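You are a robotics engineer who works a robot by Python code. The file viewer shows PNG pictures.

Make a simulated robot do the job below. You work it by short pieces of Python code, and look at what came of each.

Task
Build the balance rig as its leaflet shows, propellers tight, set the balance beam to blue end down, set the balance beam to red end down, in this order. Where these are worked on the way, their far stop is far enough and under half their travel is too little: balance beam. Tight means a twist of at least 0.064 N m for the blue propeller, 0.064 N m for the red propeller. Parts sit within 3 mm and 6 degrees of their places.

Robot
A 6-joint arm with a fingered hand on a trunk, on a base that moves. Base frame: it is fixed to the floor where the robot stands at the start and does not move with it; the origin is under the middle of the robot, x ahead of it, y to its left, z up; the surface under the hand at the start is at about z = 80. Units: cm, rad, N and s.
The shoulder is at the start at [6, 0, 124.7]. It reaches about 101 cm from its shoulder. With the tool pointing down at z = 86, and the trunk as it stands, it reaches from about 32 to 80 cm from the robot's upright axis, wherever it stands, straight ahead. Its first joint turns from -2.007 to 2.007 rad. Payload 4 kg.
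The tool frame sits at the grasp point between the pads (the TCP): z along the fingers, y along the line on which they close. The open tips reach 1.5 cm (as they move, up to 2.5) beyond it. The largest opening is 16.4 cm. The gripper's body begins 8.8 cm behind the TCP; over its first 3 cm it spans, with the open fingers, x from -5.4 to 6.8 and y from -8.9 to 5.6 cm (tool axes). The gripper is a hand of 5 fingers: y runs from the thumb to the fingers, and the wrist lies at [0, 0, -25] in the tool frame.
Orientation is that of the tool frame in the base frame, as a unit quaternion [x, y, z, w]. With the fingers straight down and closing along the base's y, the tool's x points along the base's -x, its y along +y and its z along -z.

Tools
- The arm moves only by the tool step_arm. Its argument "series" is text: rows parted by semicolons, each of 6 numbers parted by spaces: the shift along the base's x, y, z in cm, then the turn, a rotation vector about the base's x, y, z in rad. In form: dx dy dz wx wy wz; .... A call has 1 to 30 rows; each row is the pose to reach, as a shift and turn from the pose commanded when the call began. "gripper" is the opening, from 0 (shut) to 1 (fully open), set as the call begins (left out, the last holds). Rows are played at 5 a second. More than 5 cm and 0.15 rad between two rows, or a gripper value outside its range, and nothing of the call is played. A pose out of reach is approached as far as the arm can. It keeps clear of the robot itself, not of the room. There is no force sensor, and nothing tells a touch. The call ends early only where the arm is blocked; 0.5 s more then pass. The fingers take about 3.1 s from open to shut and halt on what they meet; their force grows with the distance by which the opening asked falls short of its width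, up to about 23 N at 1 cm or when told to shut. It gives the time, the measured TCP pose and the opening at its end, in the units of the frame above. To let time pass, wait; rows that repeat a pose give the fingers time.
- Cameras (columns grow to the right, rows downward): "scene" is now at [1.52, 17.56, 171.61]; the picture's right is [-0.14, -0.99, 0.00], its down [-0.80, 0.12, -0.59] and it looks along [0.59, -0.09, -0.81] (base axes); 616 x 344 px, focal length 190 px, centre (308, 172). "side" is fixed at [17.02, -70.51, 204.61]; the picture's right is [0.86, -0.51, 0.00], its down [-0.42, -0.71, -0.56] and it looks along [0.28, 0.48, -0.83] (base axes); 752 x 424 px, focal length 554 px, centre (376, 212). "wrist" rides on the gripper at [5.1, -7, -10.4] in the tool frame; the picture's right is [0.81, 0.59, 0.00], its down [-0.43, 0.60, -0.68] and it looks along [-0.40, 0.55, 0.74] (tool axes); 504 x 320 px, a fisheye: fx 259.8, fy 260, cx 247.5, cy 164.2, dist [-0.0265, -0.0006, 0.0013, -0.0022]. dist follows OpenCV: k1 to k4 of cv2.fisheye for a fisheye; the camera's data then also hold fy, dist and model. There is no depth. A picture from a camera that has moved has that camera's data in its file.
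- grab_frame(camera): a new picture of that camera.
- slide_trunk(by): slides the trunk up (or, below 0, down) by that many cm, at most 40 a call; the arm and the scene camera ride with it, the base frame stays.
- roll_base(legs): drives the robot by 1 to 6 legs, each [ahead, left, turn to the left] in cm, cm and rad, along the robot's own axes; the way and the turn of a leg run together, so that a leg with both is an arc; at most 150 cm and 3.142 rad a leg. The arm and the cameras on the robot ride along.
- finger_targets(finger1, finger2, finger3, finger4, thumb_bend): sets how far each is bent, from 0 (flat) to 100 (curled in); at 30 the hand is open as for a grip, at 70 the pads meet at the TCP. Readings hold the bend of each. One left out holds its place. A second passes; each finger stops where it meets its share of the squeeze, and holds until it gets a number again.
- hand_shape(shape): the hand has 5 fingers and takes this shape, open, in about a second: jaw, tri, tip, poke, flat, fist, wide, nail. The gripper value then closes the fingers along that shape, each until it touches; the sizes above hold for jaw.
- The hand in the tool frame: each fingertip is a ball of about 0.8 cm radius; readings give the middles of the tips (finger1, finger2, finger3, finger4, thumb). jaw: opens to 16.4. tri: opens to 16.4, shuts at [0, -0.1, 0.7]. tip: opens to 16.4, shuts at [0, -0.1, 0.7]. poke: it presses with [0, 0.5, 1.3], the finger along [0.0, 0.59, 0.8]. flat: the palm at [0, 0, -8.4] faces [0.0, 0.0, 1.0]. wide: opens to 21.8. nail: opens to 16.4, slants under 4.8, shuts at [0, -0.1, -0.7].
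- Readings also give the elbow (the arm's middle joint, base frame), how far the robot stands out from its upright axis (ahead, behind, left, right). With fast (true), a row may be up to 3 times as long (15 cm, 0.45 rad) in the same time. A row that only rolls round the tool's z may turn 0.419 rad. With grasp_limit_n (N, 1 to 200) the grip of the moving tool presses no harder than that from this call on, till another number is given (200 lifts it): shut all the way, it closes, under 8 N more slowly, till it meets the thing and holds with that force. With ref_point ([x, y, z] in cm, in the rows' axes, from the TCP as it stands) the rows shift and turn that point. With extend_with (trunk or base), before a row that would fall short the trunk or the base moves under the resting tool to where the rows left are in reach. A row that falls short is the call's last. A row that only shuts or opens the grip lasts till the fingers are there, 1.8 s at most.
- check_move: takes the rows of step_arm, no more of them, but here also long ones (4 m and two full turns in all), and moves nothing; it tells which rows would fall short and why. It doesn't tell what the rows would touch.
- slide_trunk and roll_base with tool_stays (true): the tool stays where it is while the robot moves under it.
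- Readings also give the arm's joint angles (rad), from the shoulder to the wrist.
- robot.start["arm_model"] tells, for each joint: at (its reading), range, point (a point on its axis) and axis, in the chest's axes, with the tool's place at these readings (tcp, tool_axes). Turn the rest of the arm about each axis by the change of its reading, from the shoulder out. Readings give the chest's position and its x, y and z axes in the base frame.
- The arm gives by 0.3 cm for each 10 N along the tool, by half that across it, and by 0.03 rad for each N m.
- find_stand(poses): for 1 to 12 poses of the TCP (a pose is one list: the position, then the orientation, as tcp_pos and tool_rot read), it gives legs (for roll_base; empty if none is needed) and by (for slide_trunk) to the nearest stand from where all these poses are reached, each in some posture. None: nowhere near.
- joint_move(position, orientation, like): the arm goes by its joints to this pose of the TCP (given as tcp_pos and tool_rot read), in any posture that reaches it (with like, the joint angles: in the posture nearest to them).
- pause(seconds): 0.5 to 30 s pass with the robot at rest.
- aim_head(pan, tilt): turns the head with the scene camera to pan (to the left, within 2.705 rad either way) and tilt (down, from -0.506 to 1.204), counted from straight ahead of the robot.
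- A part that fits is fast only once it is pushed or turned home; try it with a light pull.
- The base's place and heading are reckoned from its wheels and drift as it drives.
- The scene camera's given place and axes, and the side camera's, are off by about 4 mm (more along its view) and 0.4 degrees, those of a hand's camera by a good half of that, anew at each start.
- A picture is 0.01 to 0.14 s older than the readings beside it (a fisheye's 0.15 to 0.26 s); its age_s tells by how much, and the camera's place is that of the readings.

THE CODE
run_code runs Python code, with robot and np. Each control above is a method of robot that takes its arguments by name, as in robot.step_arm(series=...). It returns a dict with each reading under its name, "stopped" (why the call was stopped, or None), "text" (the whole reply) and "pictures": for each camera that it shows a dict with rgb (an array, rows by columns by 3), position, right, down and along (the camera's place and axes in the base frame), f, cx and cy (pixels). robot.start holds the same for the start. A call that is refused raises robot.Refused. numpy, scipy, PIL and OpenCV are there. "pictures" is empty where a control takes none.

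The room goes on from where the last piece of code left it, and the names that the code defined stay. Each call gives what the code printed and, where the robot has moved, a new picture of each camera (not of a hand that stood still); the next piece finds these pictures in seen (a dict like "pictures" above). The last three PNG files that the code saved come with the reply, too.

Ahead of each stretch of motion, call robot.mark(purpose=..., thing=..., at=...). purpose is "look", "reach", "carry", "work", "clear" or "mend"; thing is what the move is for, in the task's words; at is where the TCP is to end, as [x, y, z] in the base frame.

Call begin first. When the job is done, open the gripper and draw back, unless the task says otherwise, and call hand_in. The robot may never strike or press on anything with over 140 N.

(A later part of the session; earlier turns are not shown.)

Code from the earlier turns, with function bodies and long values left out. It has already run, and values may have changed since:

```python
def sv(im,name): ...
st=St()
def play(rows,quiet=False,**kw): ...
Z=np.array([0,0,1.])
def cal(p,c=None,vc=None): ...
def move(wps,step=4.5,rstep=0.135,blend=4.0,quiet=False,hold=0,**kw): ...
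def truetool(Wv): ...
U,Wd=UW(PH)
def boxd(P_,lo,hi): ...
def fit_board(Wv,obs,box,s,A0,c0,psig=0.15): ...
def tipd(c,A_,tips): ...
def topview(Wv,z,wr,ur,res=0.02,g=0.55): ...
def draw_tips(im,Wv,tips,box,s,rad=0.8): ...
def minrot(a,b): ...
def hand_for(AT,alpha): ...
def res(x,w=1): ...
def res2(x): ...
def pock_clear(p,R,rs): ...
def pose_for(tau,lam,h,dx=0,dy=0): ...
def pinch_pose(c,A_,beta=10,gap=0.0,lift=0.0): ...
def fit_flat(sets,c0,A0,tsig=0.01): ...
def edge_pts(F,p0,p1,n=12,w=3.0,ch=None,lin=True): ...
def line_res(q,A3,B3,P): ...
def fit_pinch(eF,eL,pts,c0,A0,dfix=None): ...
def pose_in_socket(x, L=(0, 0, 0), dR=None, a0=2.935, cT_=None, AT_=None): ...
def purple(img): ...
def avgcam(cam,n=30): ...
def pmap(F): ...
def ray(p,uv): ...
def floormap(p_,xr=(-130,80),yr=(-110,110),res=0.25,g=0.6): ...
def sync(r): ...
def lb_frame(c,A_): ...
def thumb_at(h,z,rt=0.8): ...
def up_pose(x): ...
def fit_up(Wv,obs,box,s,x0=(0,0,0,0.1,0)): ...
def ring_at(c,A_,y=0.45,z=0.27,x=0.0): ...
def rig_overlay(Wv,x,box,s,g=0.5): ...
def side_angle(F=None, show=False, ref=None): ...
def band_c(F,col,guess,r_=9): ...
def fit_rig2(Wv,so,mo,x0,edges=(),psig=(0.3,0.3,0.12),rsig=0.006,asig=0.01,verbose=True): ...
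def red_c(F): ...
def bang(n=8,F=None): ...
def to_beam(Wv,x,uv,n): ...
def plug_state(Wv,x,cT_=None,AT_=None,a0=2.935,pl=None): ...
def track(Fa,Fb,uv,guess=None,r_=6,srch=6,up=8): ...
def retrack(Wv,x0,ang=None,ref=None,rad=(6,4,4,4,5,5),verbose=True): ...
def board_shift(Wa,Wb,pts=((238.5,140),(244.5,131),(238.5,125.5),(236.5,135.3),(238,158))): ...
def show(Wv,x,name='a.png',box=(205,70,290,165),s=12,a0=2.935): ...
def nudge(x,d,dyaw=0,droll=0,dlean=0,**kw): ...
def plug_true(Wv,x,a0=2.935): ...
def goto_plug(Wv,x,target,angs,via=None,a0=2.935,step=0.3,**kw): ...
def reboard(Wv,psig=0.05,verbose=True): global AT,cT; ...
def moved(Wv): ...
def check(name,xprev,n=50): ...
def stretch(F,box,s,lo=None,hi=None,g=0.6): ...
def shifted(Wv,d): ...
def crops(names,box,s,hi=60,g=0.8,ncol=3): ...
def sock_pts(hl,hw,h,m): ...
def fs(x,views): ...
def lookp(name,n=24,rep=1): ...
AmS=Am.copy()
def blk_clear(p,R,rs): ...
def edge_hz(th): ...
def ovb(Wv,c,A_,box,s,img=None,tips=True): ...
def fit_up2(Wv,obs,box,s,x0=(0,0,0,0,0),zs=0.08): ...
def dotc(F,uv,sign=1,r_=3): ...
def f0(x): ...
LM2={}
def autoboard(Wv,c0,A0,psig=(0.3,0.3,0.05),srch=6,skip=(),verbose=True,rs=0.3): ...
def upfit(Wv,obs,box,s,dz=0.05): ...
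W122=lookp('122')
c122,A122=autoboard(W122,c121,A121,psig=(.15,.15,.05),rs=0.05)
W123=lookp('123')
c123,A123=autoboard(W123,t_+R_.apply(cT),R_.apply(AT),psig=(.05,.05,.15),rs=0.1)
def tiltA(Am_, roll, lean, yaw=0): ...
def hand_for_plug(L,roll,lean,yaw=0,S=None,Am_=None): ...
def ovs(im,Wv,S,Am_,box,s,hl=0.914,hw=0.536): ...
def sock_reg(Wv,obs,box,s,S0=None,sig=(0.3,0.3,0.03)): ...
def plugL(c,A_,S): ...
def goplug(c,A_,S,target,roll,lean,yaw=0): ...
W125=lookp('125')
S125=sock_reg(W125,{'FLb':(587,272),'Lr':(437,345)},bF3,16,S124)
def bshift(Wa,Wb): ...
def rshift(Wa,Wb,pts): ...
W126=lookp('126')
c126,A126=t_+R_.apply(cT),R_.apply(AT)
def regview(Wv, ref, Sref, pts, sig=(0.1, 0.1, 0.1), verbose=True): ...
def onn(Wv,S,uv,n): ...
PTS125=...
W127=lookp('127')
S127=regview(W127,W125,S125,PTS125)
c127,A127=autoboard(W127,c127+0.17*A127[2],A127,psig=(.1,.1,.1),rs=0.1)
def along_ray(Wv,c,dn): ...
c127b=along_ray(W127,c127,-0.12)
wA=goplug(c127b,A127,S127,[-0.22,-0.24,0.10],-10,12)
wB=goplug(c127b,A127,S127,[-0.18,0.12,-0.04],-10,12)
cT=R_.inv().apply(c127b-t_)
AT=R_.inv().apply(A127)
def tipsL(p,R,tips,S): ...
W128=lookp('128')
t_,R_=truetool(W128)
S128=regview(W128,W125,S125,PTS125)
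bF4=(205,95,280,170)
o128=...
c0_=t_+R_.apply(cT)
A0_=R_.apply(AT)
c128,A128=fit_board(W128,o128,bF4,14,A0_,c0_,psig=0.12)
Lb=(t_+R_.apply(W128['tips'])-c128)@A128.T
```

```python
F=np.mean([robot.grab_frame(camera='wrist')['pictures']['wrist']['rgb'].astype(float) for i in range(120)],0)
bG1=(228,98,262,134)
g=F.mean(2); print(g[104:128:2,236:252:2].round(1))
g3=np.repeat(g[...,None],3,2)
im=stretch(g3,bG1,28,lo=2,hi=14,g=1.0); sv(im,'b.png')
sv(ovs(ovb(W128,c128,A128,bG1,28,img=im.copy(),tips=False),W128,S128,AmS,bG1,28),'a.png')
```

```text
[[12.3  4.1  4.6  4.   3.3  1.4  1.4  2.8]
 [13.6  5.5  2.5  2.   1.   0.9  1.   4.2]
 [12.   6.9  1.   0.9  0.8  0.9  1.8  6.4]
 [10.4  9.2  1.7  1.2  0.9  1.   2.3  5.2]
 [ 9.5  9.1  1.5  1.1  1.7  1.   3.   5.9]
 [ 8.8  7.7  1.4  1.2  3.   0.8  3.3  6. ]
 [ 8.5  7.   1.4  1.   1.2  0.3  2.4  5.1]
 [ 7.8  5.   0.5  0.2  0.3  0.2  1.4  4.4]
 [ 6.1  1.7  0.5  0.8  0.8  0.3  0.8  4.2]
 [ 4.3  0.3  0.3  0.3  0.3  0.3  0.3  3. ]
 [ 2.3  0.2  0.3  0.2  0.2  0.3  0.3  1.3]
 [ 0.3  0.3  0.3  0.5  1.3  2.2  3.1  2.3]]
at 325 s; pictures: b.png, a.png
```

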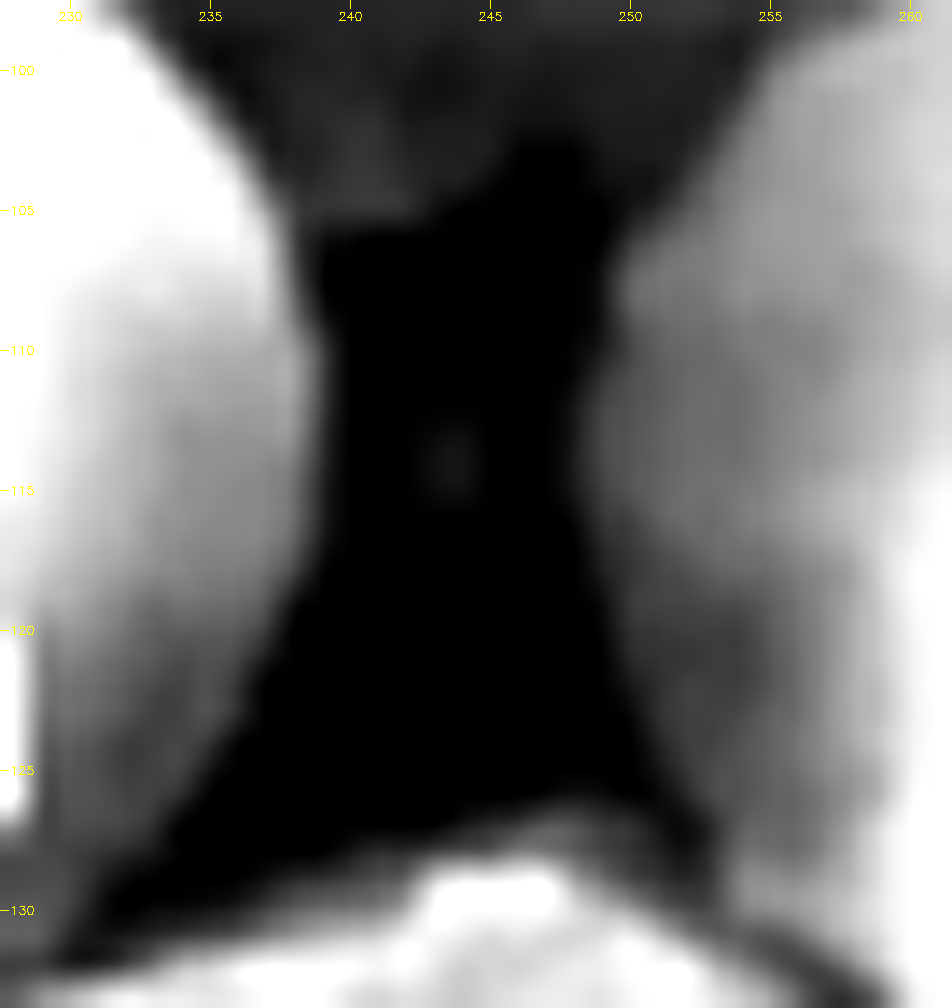

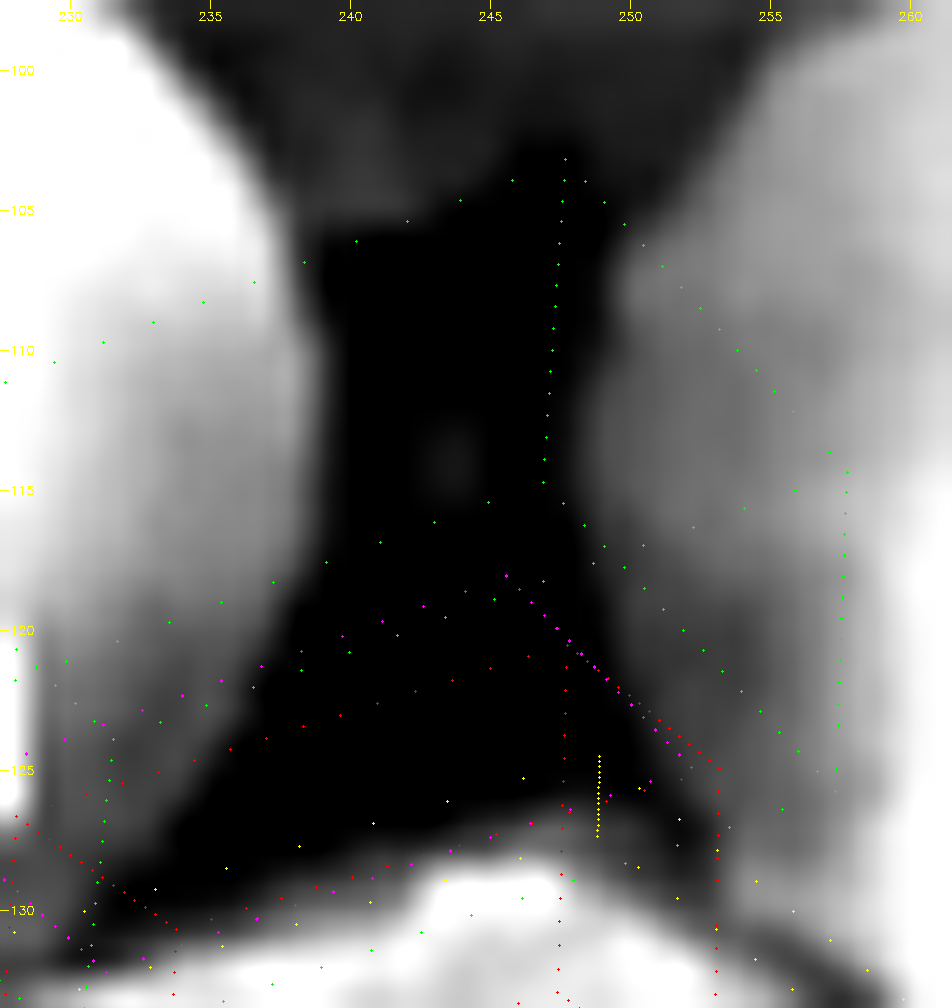

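```python
def seg_d(t_,R_,tips,c,A_):
    out=[]
    for tp in tips:
        tp=np.array(tp); rad=np.r_[tp[:2]/np.linalg.norm(tp[:2]),0]; seg=np.array([tp+t*(rad*1.12+[0,0,-1.9]) for t in np.linspace(0,1,21)]); L=(t_+R_.apply(seg)-c)@A_.T
        out.append(np.minimum(boxd(L,[-1.19,-.98,-.16],[1.19,.98,0]),boxd(L,[-.92,.68,0],[.92,.95,.67])).min())
    return np.round(out,2)
for nm,Wv,c,A_ in (('122',W122,c122,A122),('123',W123,c123,A123),('126',W126,c126,A126),('127',W127,c127b,A127)):
    tt,RR=truetool(Wv); print(nm,seg_d(tt,RR,Wv['tips'],c,A_))
o128b=o128.copy(); o128b[1]=([1.19,-.98,-.16],(615,440),.8); o128b.append(([-0.2,-.98,-.16],(300,528),.3))
c128,A128=fit_board(W128,o128b,bF4,14,A0_,c0_,psig=0.12)
for dn in (-0.1,0,0.1,0.2,0.3):
    c_=along_ray(W128,c128,dn); print(dn,seg_d(t_,R_,W128['tips'],c_,A128),end=' '); plugL(c_,A128,S128)
```

```text
122 [0.59 0.57 0.43 0.58 0.62]
123 [0.58 0.54 0.42 0.59 0.67]
126 [0.59 0.46 0.39 0.58 0.69]
127 [0.71 0.37 0.26 0.46 0.93]
board [-0.043  0.072  0.053  0.255  0.004 -0.007] [ 0.1  0.3  0.2 -0.5 -0.1 -0.2 -0.3  0.1  0.1  0.4  0.4  0.  -0.1  0.4
  0.4 -0.7  0.4 -0.2 -1.1 -0.6 -0.8 -0.2 -0.1  0.7  0.  -0.1]
-0.1 [0.86 0.29 0.36 0.39 0.95] PLUG [ 0.052  0.155 -0.065] yaw,roll,lean [-0.8  4.5  9.3] corners BL,FL,BR,FR [[0.7, 0.43, -0.06], [0.7, -0.12, 0.03], [-0.59, 0.43, -0.16], [-0.6, -0.11, -0.07]]
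0 [0.85 0.41 0.49 0.45 0.91] PLUG [0.138 0.038 0.035] yaw,roll,lean [-0.8  4.5  9.3] corners BL,FL,BR,FR [[0.79, 0.31, 0.04], [0.78, -0.23, 0.13], [-0.51, 0.31, -0.06], [-0.51, -0.23, 0.03]]
0.1 [0.85 0.54 0.62 0.53 0.89] PLUG [ 0.224 -0.079  0.135] yaw,roll,lean [-0.8  4.5  9.3] corners BL,FL,BR,FR [[0.88, 0.19, 0.14], [0.87, -0.35, 0.23], [-0.42, 0.19, 0.04], [-0.43, -0.35, 0.13]]
0.2 [0.85 0.67 0.75 0.63 0.87] PLUG [ 0.311 -0.196  0.235] yaw,roll,lean [-0.8  4.5  9.3] corners BL,FL,BR,FR [[0.96, 0.07, 0.24], [0.95, -0.47, 0.33], [-0.33, 0.08, 0.14], [-0.34, -0.47, 0.23]]
0.3 [0.84 0.8  0.88 0.72 0.85] PLUG [ 0.397 -0.313  0.335] yaw,roll,lean [-0.8  4.5  9.3] corners BL,FL,BR,FR [[1.05, -0.04, 0.34], [1.04, -0.59, 0.43], [-0.25, -0.04, 0.24], [-0.26, -0.58, 0.33]]
at 325 s; pictures: none, as the robot has not moved
```

```python
c128b=along_ray(W128,c128,0.08); cT=R_.inv().apply(c128b-t_); AT=R_.inv().apply(A128)
TP={'chip':(234.9,140.8),'hdrR':(234,161),'hdrL':(265.3,155.8),'d6':(243.8,137.4),'fl':(248,128),'th':(216.5,112),'f1':(276,102)}
r=move([(st.p+np.array([-0.24,0.03,0.0])@AmS,None)],step=0.12,quiet=True)
W129=lookp('129'); bshift(W128,W129); print(W129['tips'])
PTS128=[np.array([1.83,-2.02,-0.83]),onn(W128,S128,(185,88),-2.88),onn(W128,S128,(414,20),-2.0)]
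t_,R_=truetool(W129); c129,A129=t_+R_.apply(cT),R_.apply(AT); S129=regview(W129,W128,S128,PTS128); plugL(c129,A129,S129)
sv(ovs(ovb(W129,c129,A129,bF4,14,img=stretch(W129['F'],bF4,14,lo=0,hi=50,g=0.6),tips=False),W129,S129,AmS,bF4,14),'a.png')
```

```text
camtool err [-0.58   0.124  0.127] [1.566 2.675 2.814]
t 327.0 err [-0.45  0.23  0.02] in beam [ 0.29 -0.4   0.14] bend [65.0, 67.0, 67.0, 65.0, 65.0] open 0.78
{'chip': ([0.75, 0.38], 0.85), 'hdrR': ([-0.12, 1.38], 0.91), 'hdrL': ([1.5, 0.25], 0.98), 'd6': ([1.38, 0.25], 0.82), 'fl': ([0.75, -1.88], 0.96), 'th': ([1.12, 1.12], 0.98), 'f1': ([0.62, 0.25], 0.87)}
[[ 1.71 -0.54  0.7 ]
 [ 0.83  1.11  0.75]
 [-0.78  1.18  0.75]
 [-1.7  -0.65  0.6 ]
 [ 0.04 -1.96  0.69]]
reg [-0.053  0.077  0.075] [([-1.12, 2.38], 0.98), ([0.12, 0.75], 0.98), ([0.12, 3.62], 0.99)] [ 1.   0.  -0.2  1.1 -0.1 -1.4]
PLUG [ 0.019 -0.103  0.04 ] yaw,roll,lean [-0.7  4.4  9.3] corners BL,FL,BR,FR [[0.67, 0.17, 0.05], [0.66, -0.37, 0.14], [-0.63, 0.17, -0.05], [-0.63, -0.37, 0.03]]
at 327 s; pictures: scene, wrist, side, a.png
```

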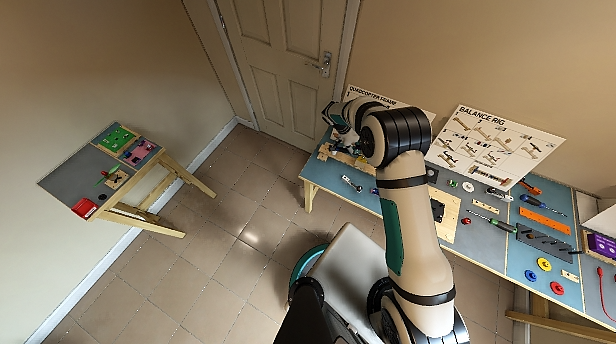

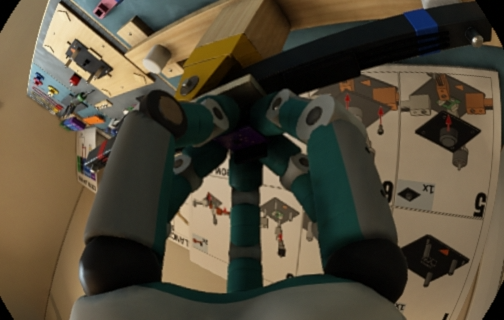

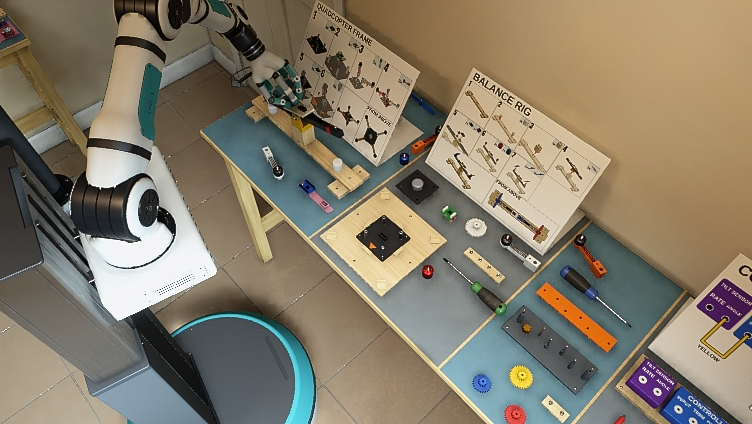

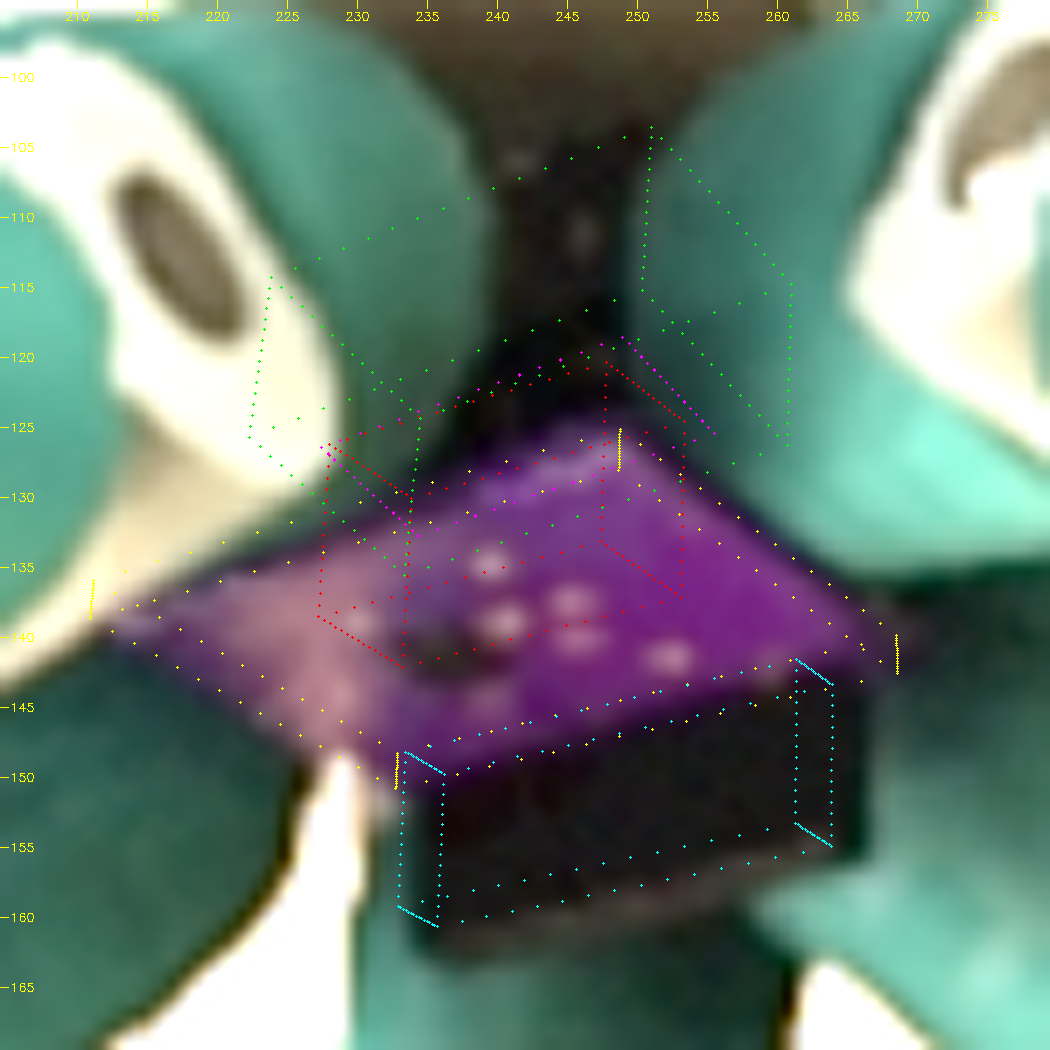

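```python
print(bang())
c129,A129=autoboard(W129,c129,A129,psig=(.1,.1,.05),rs=0.2,srch=2); plugL(c129,A129,S129)
o129=[([-1.19,-.98,0],(98,628),.6),([1.19,-.98,-.16],(615,418),.7),(LM2['chip'],(448,655),.7),(LM2['d1'],(491,565),1),(LM2['d10'],(506,623),1),(LM2['d6'],(570,602),1),(LM2['d2'],(580,640),1),(LM2['d3'],(670,658),1),(LM2['d5'],(355,622),.7),(LM2['d4'],(487,700),.6),(LM2['d9'],(772,680),.6),([-.92,.95,.67],(462,972),.5),([-.92,.68,.67],(415,940),.4),([.92,.95,.67],(872,862),.6),([.92,.68,0],(830,668),.4),([-.92,.68,0],(412,800),.4)]
c129,A129=fit_board(W129,o129,bF4,14,R_.apply(AT),t_+R_.apply(cT),psig=0.08)
S129b=sock_reg(W129,{'FLb':(648,118)},bF4,14,S128,sig=(.1,.1,.1))
for dn in (-0.1,0,0.1):
    c_=along_ray(W129,c129,dn); print(dn,seg_d(t_,R_,W129['tips'],c_,A129),end=' '); plugL(c_,A129,S129)
print(((S129b-S129)@AmS.T).round(2)); print(tipsL(t_,R_,W129['tips'],S129))
sv(ovs(ovb(W129,c129,A129,bF4,14,img=stretch(W129['F'],bF4,14,lo=0,hi=50,g=0.6),tips=False),W129,S129,AmS,bF4,14),'a.png')
```

```text
-19.31
board shift [0.09 0.03 0.02] turn(deg, board axes) [-2.6 -2.1  2.9] rms px 0.54 w [1.  1.  1.  1.  0.5 1.  0.5 0.5 1.  0.5]
PLUG [ 0.078 -0.023  0.057] yaw,roll,lean [-3.5  2.7  6.5] corners BL,FL,BR,FR [[0.74, 0.21, 0.06], [0.71, -0.33, 0.12], [-0.55, 0.29, -0.0], [-0.59, -0.26, 0.06]]
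board [-0.017  0.117  0.029 -0.022 -0.074  0.066] [ 0.5 -0.   0.7 -0.7 -0.2 -0.  -0.3 -0.1 -0.1  0.3  0.1  0.2  0.2  0.1
 -0.4  0.6  0.5  0.1 -0.1  0.4 -0.2 -0.3  0.1 -0.5  0.3 -0.2 -0.6 -0.4
 -0.3 -0.   0.6 -0.5]
socket offset [-0.043  0.04   0.061] [ 0.  -0.1]
-0.1 [0.71 0.41 0.47 0.55 0.84] PLUG [-0.005  0.099 -0.002] yaw,roll,lean [-2.6  2.2  4.5] corners BL,FL,BR,FR [[0.66, 0.34, 0.0], [0.63, -0.2, 0.04], [-0.64, 0.4, -0.05], [-0.67, -0.15, -0.01]]
0 [0.71 0.53 0.59 0.63 0.83] PLUG [ 0.081 -0.019  0.098] yaw,roll,lean [-2.6  2.2  4.5] corners BL,FL,BR,FR [[0.74, 0.23, 0.1], [0.72, -0.32, 0.14], [-0.56, 0.28, 0.05], [-0.58, -0.27, 0.09]]
0.1 [0.7  0.66 0.7  0.72 0.82] PLUG [ 0.167 -0.137  0.198] yaw,roll,lean [-2.6  2.2  4.5] corners BL,FL,BR,FR [[0.83, 0.11, 0.2], [0.8, -0.44, 0.24], [-0.47, 0.16, 0.15], [-0.49, -0.38, 0.19]]
[ 0.01 -0.04 -0.01]
[[ 1.54 -0.14  0.2 ]
 [ 0.82  1.51  0.71]
 [-0.74  1.65  1.08]
 [-1.77 -0.13  1.02]
 [-0.22 -1.45  0.27]]
at 327 s; pictures: a.png
```

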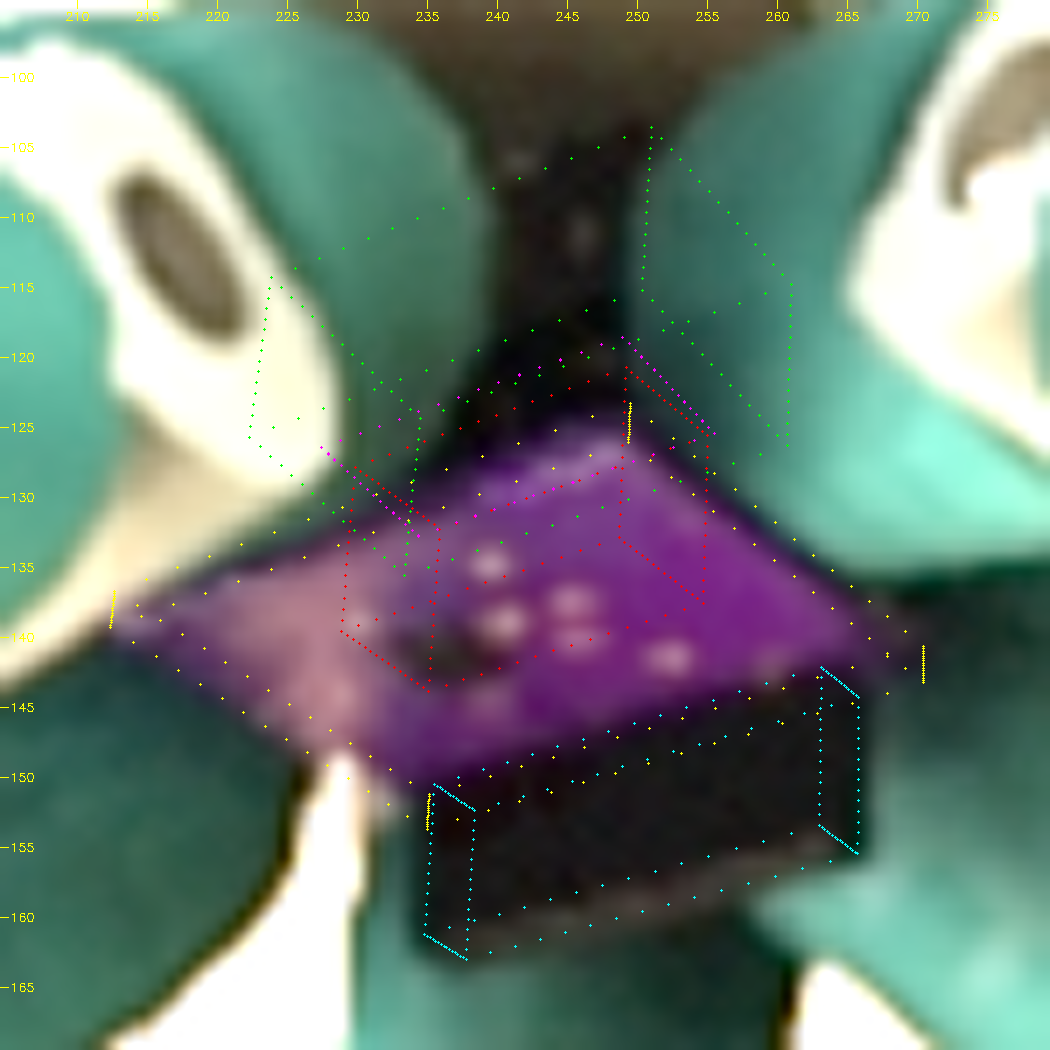

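```python
def beam_axes(deg):
    th=np.radians(deg); return np.array([np.cos(th)*U+np.sin(th)*Z,Wd,-np.sin(th)*U+np.cos(th)*Z])
print(np.degrees(np.arcsin(AmS[0,2])))
cT=R_.inv().apply(c129-t_); AT=R_.inv().apply(A129)
p0=st.p.copy()
pat=[(0,-0.08,-0.02),(-0.02,-0.17,-0.04),(-0.04,-0.17,-0.05),(-0.04,-0.08,-0.06),(-0.03,0.02,-0.08),(-0.02,0.11,-0.09),(0.03,0.11,-0.10),(0.06,0.02,-0.12),(0.06,-0.08,-0.14),(0.04,-0.12,-0.15),(0.0,-0.05,-0.17),(0.0,-0.03,-0.2)]
r=play([(p0+np.array(d_)@AmS,st.R) for d_ in pat],quiet=True)
W130=lookp('130'); bshift(W129,W130); print(W130['tips'],bang())
t_,R_=truetool(W130); c130,A130=t_+R_.apply(cT),R_.apply(AT); S130=regview(W130,W129,S129,PTS128[:2]); plugL(c130,A130,S130)
sv(ovs(ovb(W130,c130,A130,bF4,14,img=stretch(W130['F'],bF4,14,lo=0,hi=50,g=0.6),tips=False),W130,S130,AmS,bF4,14),'a.png')
```

```text
-20.845196054892742
camtool err [-0.562  0.194  0.102] [2.113 2.555 4.761]
t 330.4 err [-0.7   0.25  0.05] in beam [ 0.34 -0.63  0.18] bend [65.0, 66.0, 66.0, 65.0, 64.0] open 0.81
{'chip': ([0.12, 1.88], 0.87), 'hdrR': ([-0.38, 0.12], 0.98), 'hdrL': ([-0.12, 2.5], 0.88), 'd6': ([1.0, 2.5], 0.88), 'fl': ([1.5, 4.38], 0.96), 'th': ([1.0, 1.62], 0.98), 'f1': ([3.62, 0.62], 0.97)}
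[[ 1.82 -0.24  0.62]
 [ 0.86  1.28  0.71]
 [-0.95  1.18  0.71]
 [-1.7  -0.65  0.6 ]
 [-0.03 -1.8   0.73]] -20.51
reg [ 0.083  0.013 -0.034] [([1.62, -1.25], 0.98), ([1.25, -0.12], 0.98)] [ 0.   0.3 -0.1 -0.6]
PLUG [-0.002 -0.061 -0.068] yaw,roll,lean [-2.7  2.2  4.4] corners BL,FL,BR,FR [[0.66, 0.18, -0.06], [0.63, -0.36, -0.02], [-0.64, 0.24, -0.11], [-0.66, -0.31, -0.07]]
at 330 s; pictures: scene, wrist, side, a.png
```

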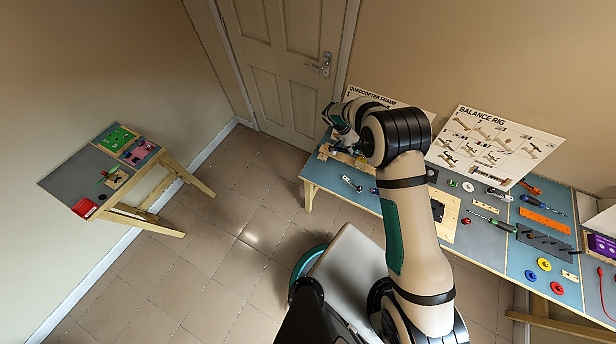

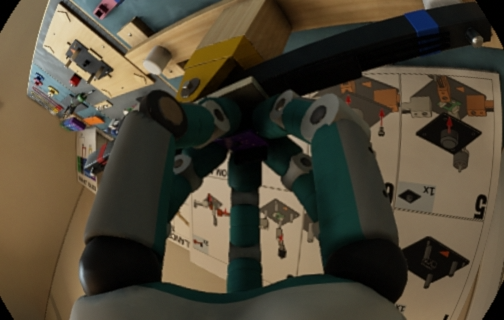

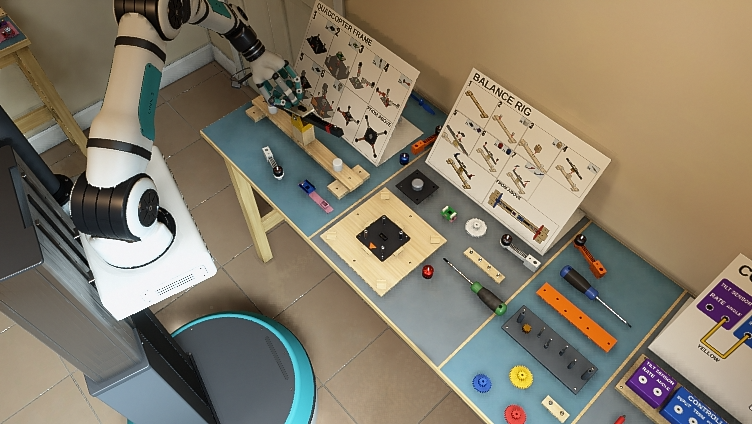

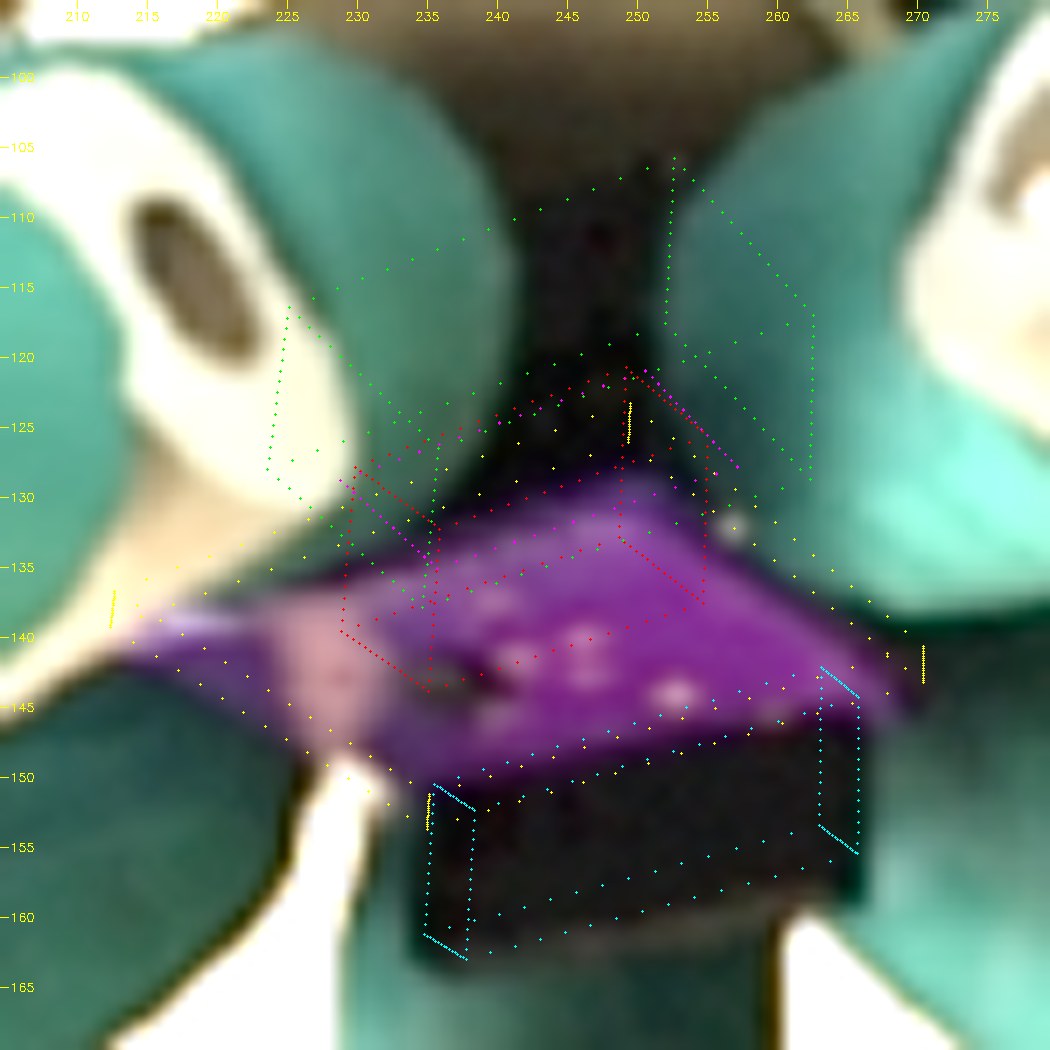

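```python
o130=[([-1.19,-.98,0],(112,652),.6),([1.19,-.98,-.16],(632,466),.7),(LM2['chip'],(452,680),.6),(LM2['d1'],(493,600),.8),(LM2['d10'],(515,655),1),(LM2['d6'],(585,637),1),(LM2['d2'],(588,672),.8),(LM2['d3'],(675,694),1),(LM2['d4'],(497,715),.6),(LM2['d9'],(775,715),.6),([-.92,.95,.67],(455,980),.5),([-.92,.68,.67],(408,950),.4),([.92,.95,.67],(870,900),.6),([.92,.68,0],(828,718),.4),([-.92,.68,0],(415,795),.4),([1.19,.98,0],(925,722),.4)]
c130,A130=fit_board(W130,o130,bF4,14,R_.apply(AT),t_+R_.apply(cT+[0,0,-0.12]),psig=0.08)
for dn in (-0.1,0,0.1):
    c_=along_ray(W130,c130,dn); print(dn,seg_d(t_,R_,W130['tips'],c_,A130),end=' '); plugL(c_,A130,S130)
print(tipsL(t_,R_,W130['tips'],S130))
sv(ovs(ovb(W130,c130,A130,bF4,14,img=stretch(W130['F'],bF4,14,lo=0,hi=50,g=0.6),tips=False),W130,S130,AmS,bF4,14),'a.png')
```

```text
board [ 0.007  0.04   0.023  0.049  0.04  -0.032] [ 0.1 -0.4  0.7 -0.5 -0.1 -0.   0.1  0.1 -0.2  0.2 -0.4  0.2  0.1  0.
 -0.2  0.3 -0.3  0.6  0.  -0.3  0.3 -0.4  0.4 -0.1 -0.4 -0.2  0.  -0.4
  0.6 -0.1  0.2 -0. ]
-0.1 [0.82 0.57 0.48 0.59 0.82] PLUG [ 0.015  0.012 -0.013] yaw,roll,lean [-1.9  5.5  6.5] corners BL,FL,BR,FR [[0.67, 0.27, 0.02], [0.65, -0.28, 0.08], [-0.62, 0.3, -0.11], [-0.64, -0.25, -0.04]]
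0 [0.82 0.71 0.62 0.69 0.8 ] PLUG [ 0.102 -0.108  0.087] yaw,roll,lean [-1.9  5.5  6.5] corners BL,FL,BR,FR [[0.76, 0.15, 0.12], [0.74, -0.4, 0.18], [-0.54, 0.18, -0.01], [-0.55, -0.37, 0.06]]
0.1 [0.82 0.84 0.74 0.78 0.78] PLUG [ 0.189 -0.229  0.187] yaw,roll,lean [-1.9  5.5  6.5] corners BL,FL,BR,FR [[0.84, 0.03, 0.22], [0.83, -0.52, 0.28], [-0.45, 0.06, 0.09], [-0.47, -0.49, 0.16]]
[[ 1.61  0.08  0.16]
 [ 0.8   1.62  0.62]
 [-0.98  1.6   0.99]
 [-1.86 -0.17  0.85]
 [-0.36 -1.33  0.11]]
at 330 s; pictures: a.png
```

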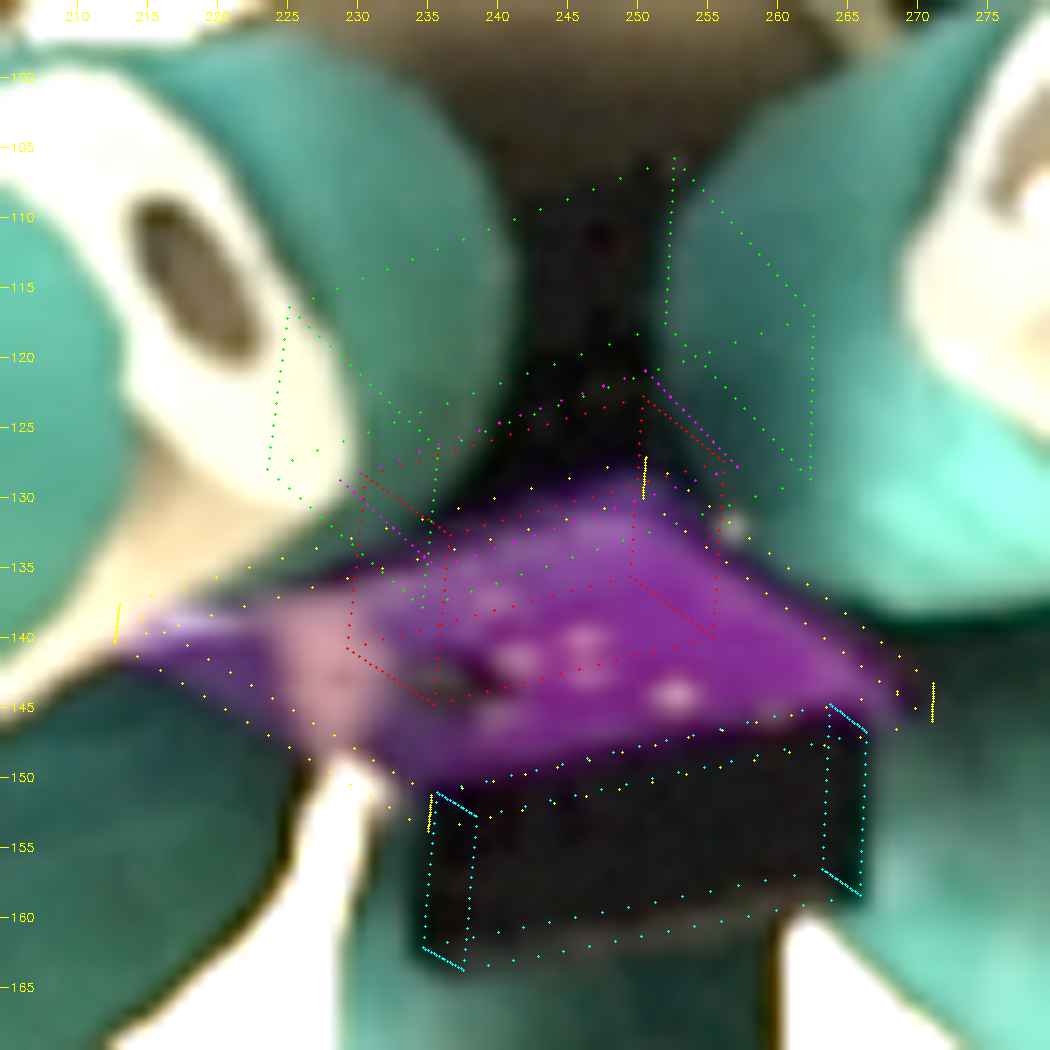

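```python
r=robot.finger_targets(finger1=62,finger2=65,finger3=65,finger4=63,thumb_bend=61); r=robot.pause(seconds=0.5)
W131=lookp('131'); print(W131['tips'],bang())
t_,R_=truetool(W131); S131=regview(W131,W130,S130,PTS128[:2])
sv(ovs(ovb(W131,c130,A130,bF4,14,img=stretch(W131['F'],bF4,14,lo=0,hi=60,g=0.6),tips=False),W131,S131,AmS,bF4,14),'a.png'); sv(stretch(W131['F'],bF4,14,lo=0,hi=50,g=0.6),'b.png')
```

```text
camtool err [-0.446  0.048  0.22 ] [1.397 4.058 3.604]
t 332.7 err [-0.56  0.12  0.2 ] in beam [ 0.14 -0.52  0.27] bend [63.0, 65.0, 65.0, 63.0, 62.0] open 1.28
[[ 2.22 -0.51  0.59]
 [ 1.1   1.5   0.69]
 [-1.13  1.55  0.73]
 [-2.13 -0.72  0.61]
 [ 0.06 -2.25  0.67]] -20.81
reg [ 0.045 -0.105 -0.11 ] [([-0.25, -3.25], 0.96), ([-0.62, -2.75], 0.89)] [-0.   0.1  0.   0. ]
at 333 s; pictures: scene, wrist, side, a.png, b.png
```

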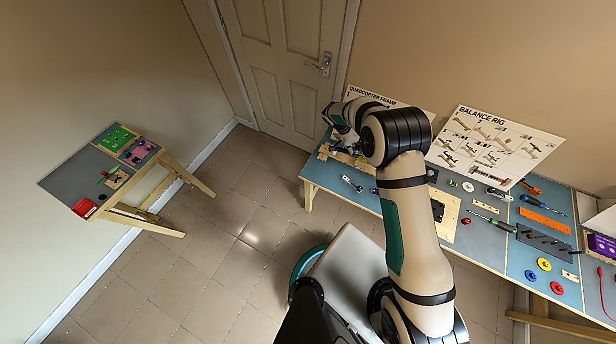

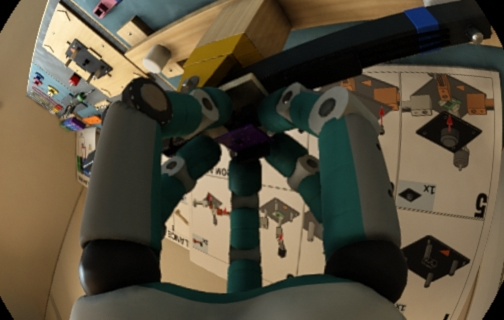

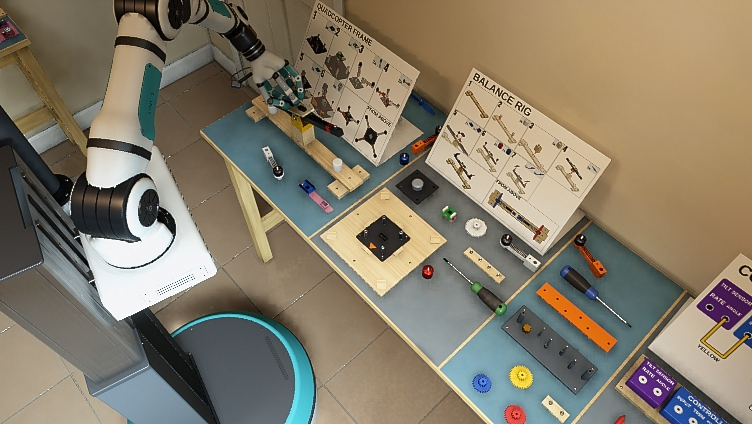

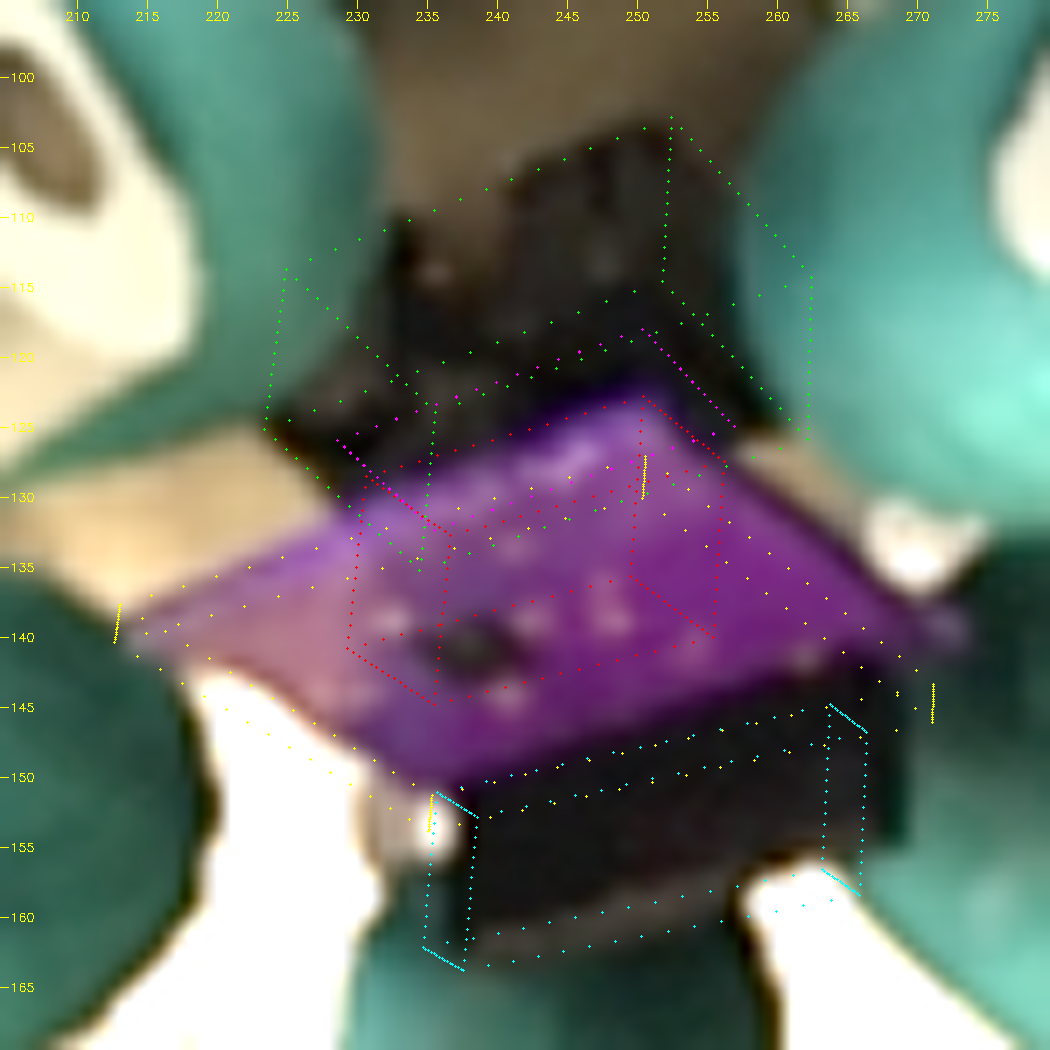

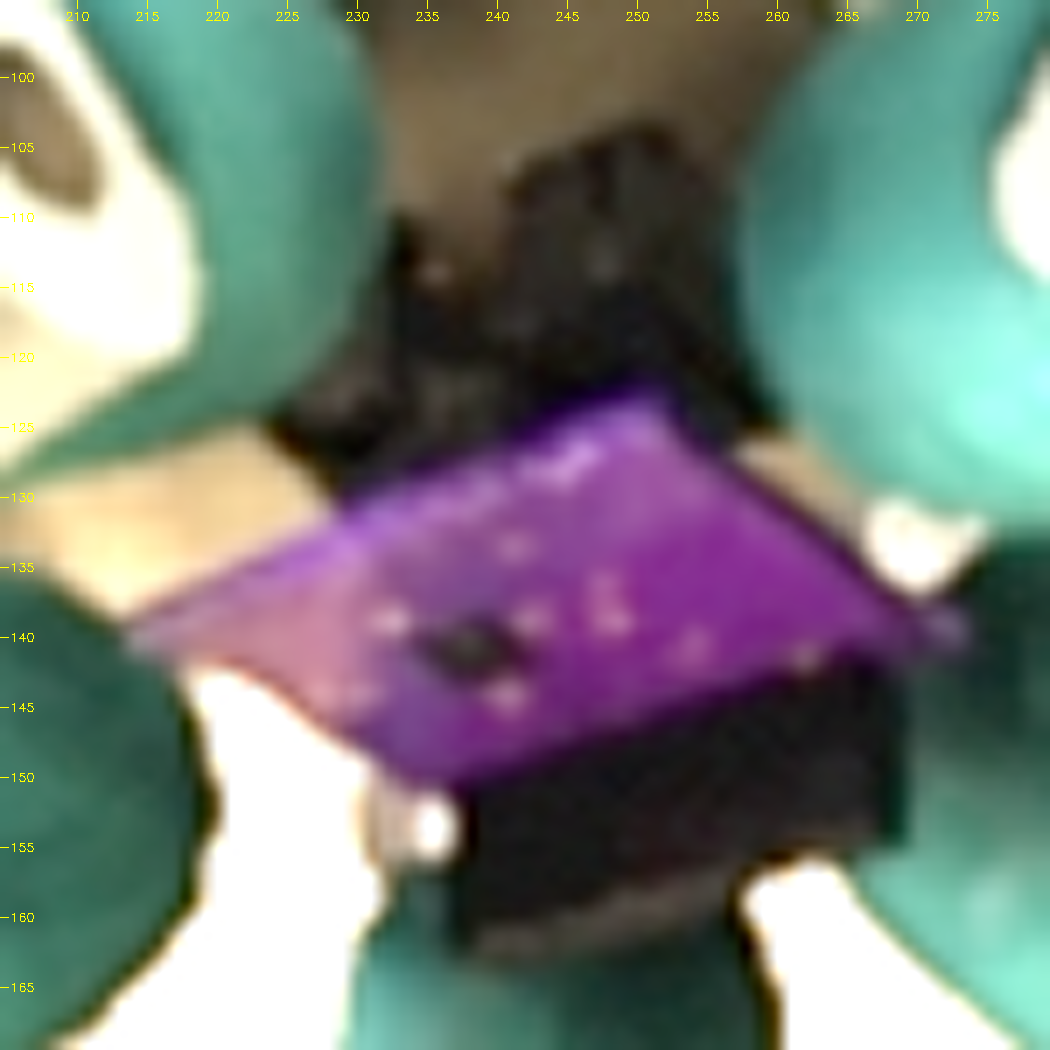

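```python
o131=[([-1.19,-.98,-.05],(115,637),.7),([1.19,-.98,-.16],(650,378),.7),(LM2['chip'],(468,650),1),(LM2['d1'],(513,546),1),(LM2['d10'],(530,620),1),(LM2['d6'],(604,590),.7),(LM2['d2'],(614,622),.8),(LM2['d3'],(690,650),1),(LM2['d4'],(508,694),1),(LM2['d5'],(390,622),1),(LM2['d9'],(805,657),.7),([-.92,.95,.67],(492,975),.5),([-.92,.68,.67],(445,945),.4),([.92,.95,.67],(910,845),.6),([.92,.68,0],(862,648),.4),([-.92,.68,0],(455,790),.4),([1.19,.98,-.05],(975,635),.4)]
S131b=sock_reg(W131,{'FLb':(660,113),'Lr':(503,172),'Rl':(405,210),'FRt':(250,428)},bF4,14,S131,sig=(.1,.1,.03))
c131,A131=fit_board(W131,o131,bF4,14,AmS,S131b+0.95*AmS[2],psig=0.1)
plugL(c131,A131,S131b)
for h in (0.91,0.96):
    dn=h-(c131-S131b)@AmS[2]; c_=along_ray(W131,c131,dn); plugL(c_,A131,S131b)
print(seg_d(t_,R_,W131['tips'],c_,A131)); print(tipsL(t_,R_,W131['tips'],S131b))
F=np.mean([robot.grab_frame(camera='wrist')['pictures']['wrist']['rgb'].astype(float) for i in range(100)],0); g3=np.repeat(F.mean(2)[...,None],3,2)
bG1=(218,98,266,136); im=stretch(g3,bG1,23,lo=0,hi=9,g=0.8); sv(im,'b.png')
sv(ovs(ovb(W131,c131,A131,bG1,23,img=im.copy(),tips=False),W131,S131b,AmS,bG1,23),'a.png')
```

```text
socket offset [-0.045 -0.043  0.001] [-0.3  0.1  0.5 -0.1 -0.   0.1 -0.1 -0.1]
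board [-0.044  0.222  0.054 -0.049  0.097  0.013] [ 0.5 -0.4  0.4 -0.2  0.   0.  -0.   0.4  0.  -0.1 -0.3 -0.  -0.2  0.4
  0.3  0.1  0.1  0.8 -0.2 -0.1 -0.3 -0.3  0.2 -0.3  0.3 -0.1 -0.4 -0.6
 -0.3 -0.1  0.   0.  -0.6  0.2]
PLUG [ 0.165 -0.081  0.175] yaw,roll,lean [-2.7 -1.5  5.4] corners BL,FL,BR,FR [[0.83, 0.16, 0.13], [0.8, -0.39, 0.18], [-0.47, 0.23, 0.17], [-0.5, -0.32, 0.22]]
PLUG [0.021 0.121 0.004] yaw,roll,lean [-2.7 -1.5  5.4] corners BL,FL,BR,FR [[0.68, 0.36, -0.04], [0.66, -0.19, 0.01], [-0.62, 0.43, -0.0], [-0.64, -0.12, 0.05]]
PLUG [0.063 0.062 0.054] yaw,roll,lean [-2.7 -1.5  5.4] corners BL,FL,BR,FR [[0.72, 0.3, 0.01], [0.7, -0.24, 0.06], [-0.57, 0.37, 0.05], [-0.6, -0.18, 0.1]]
[0.95 0.9  0.99 1.17 1.1 ]
[[ 1.98 -0.06  0.15]
 [ 1.05  1.97  0.74]
 [-1.12  2.12  1.2 ]
 [-2.29 -0.07  1.03]
 [-0.3  -1.64  0.16]]
at 333 s; pictures: b.png, a.png
```

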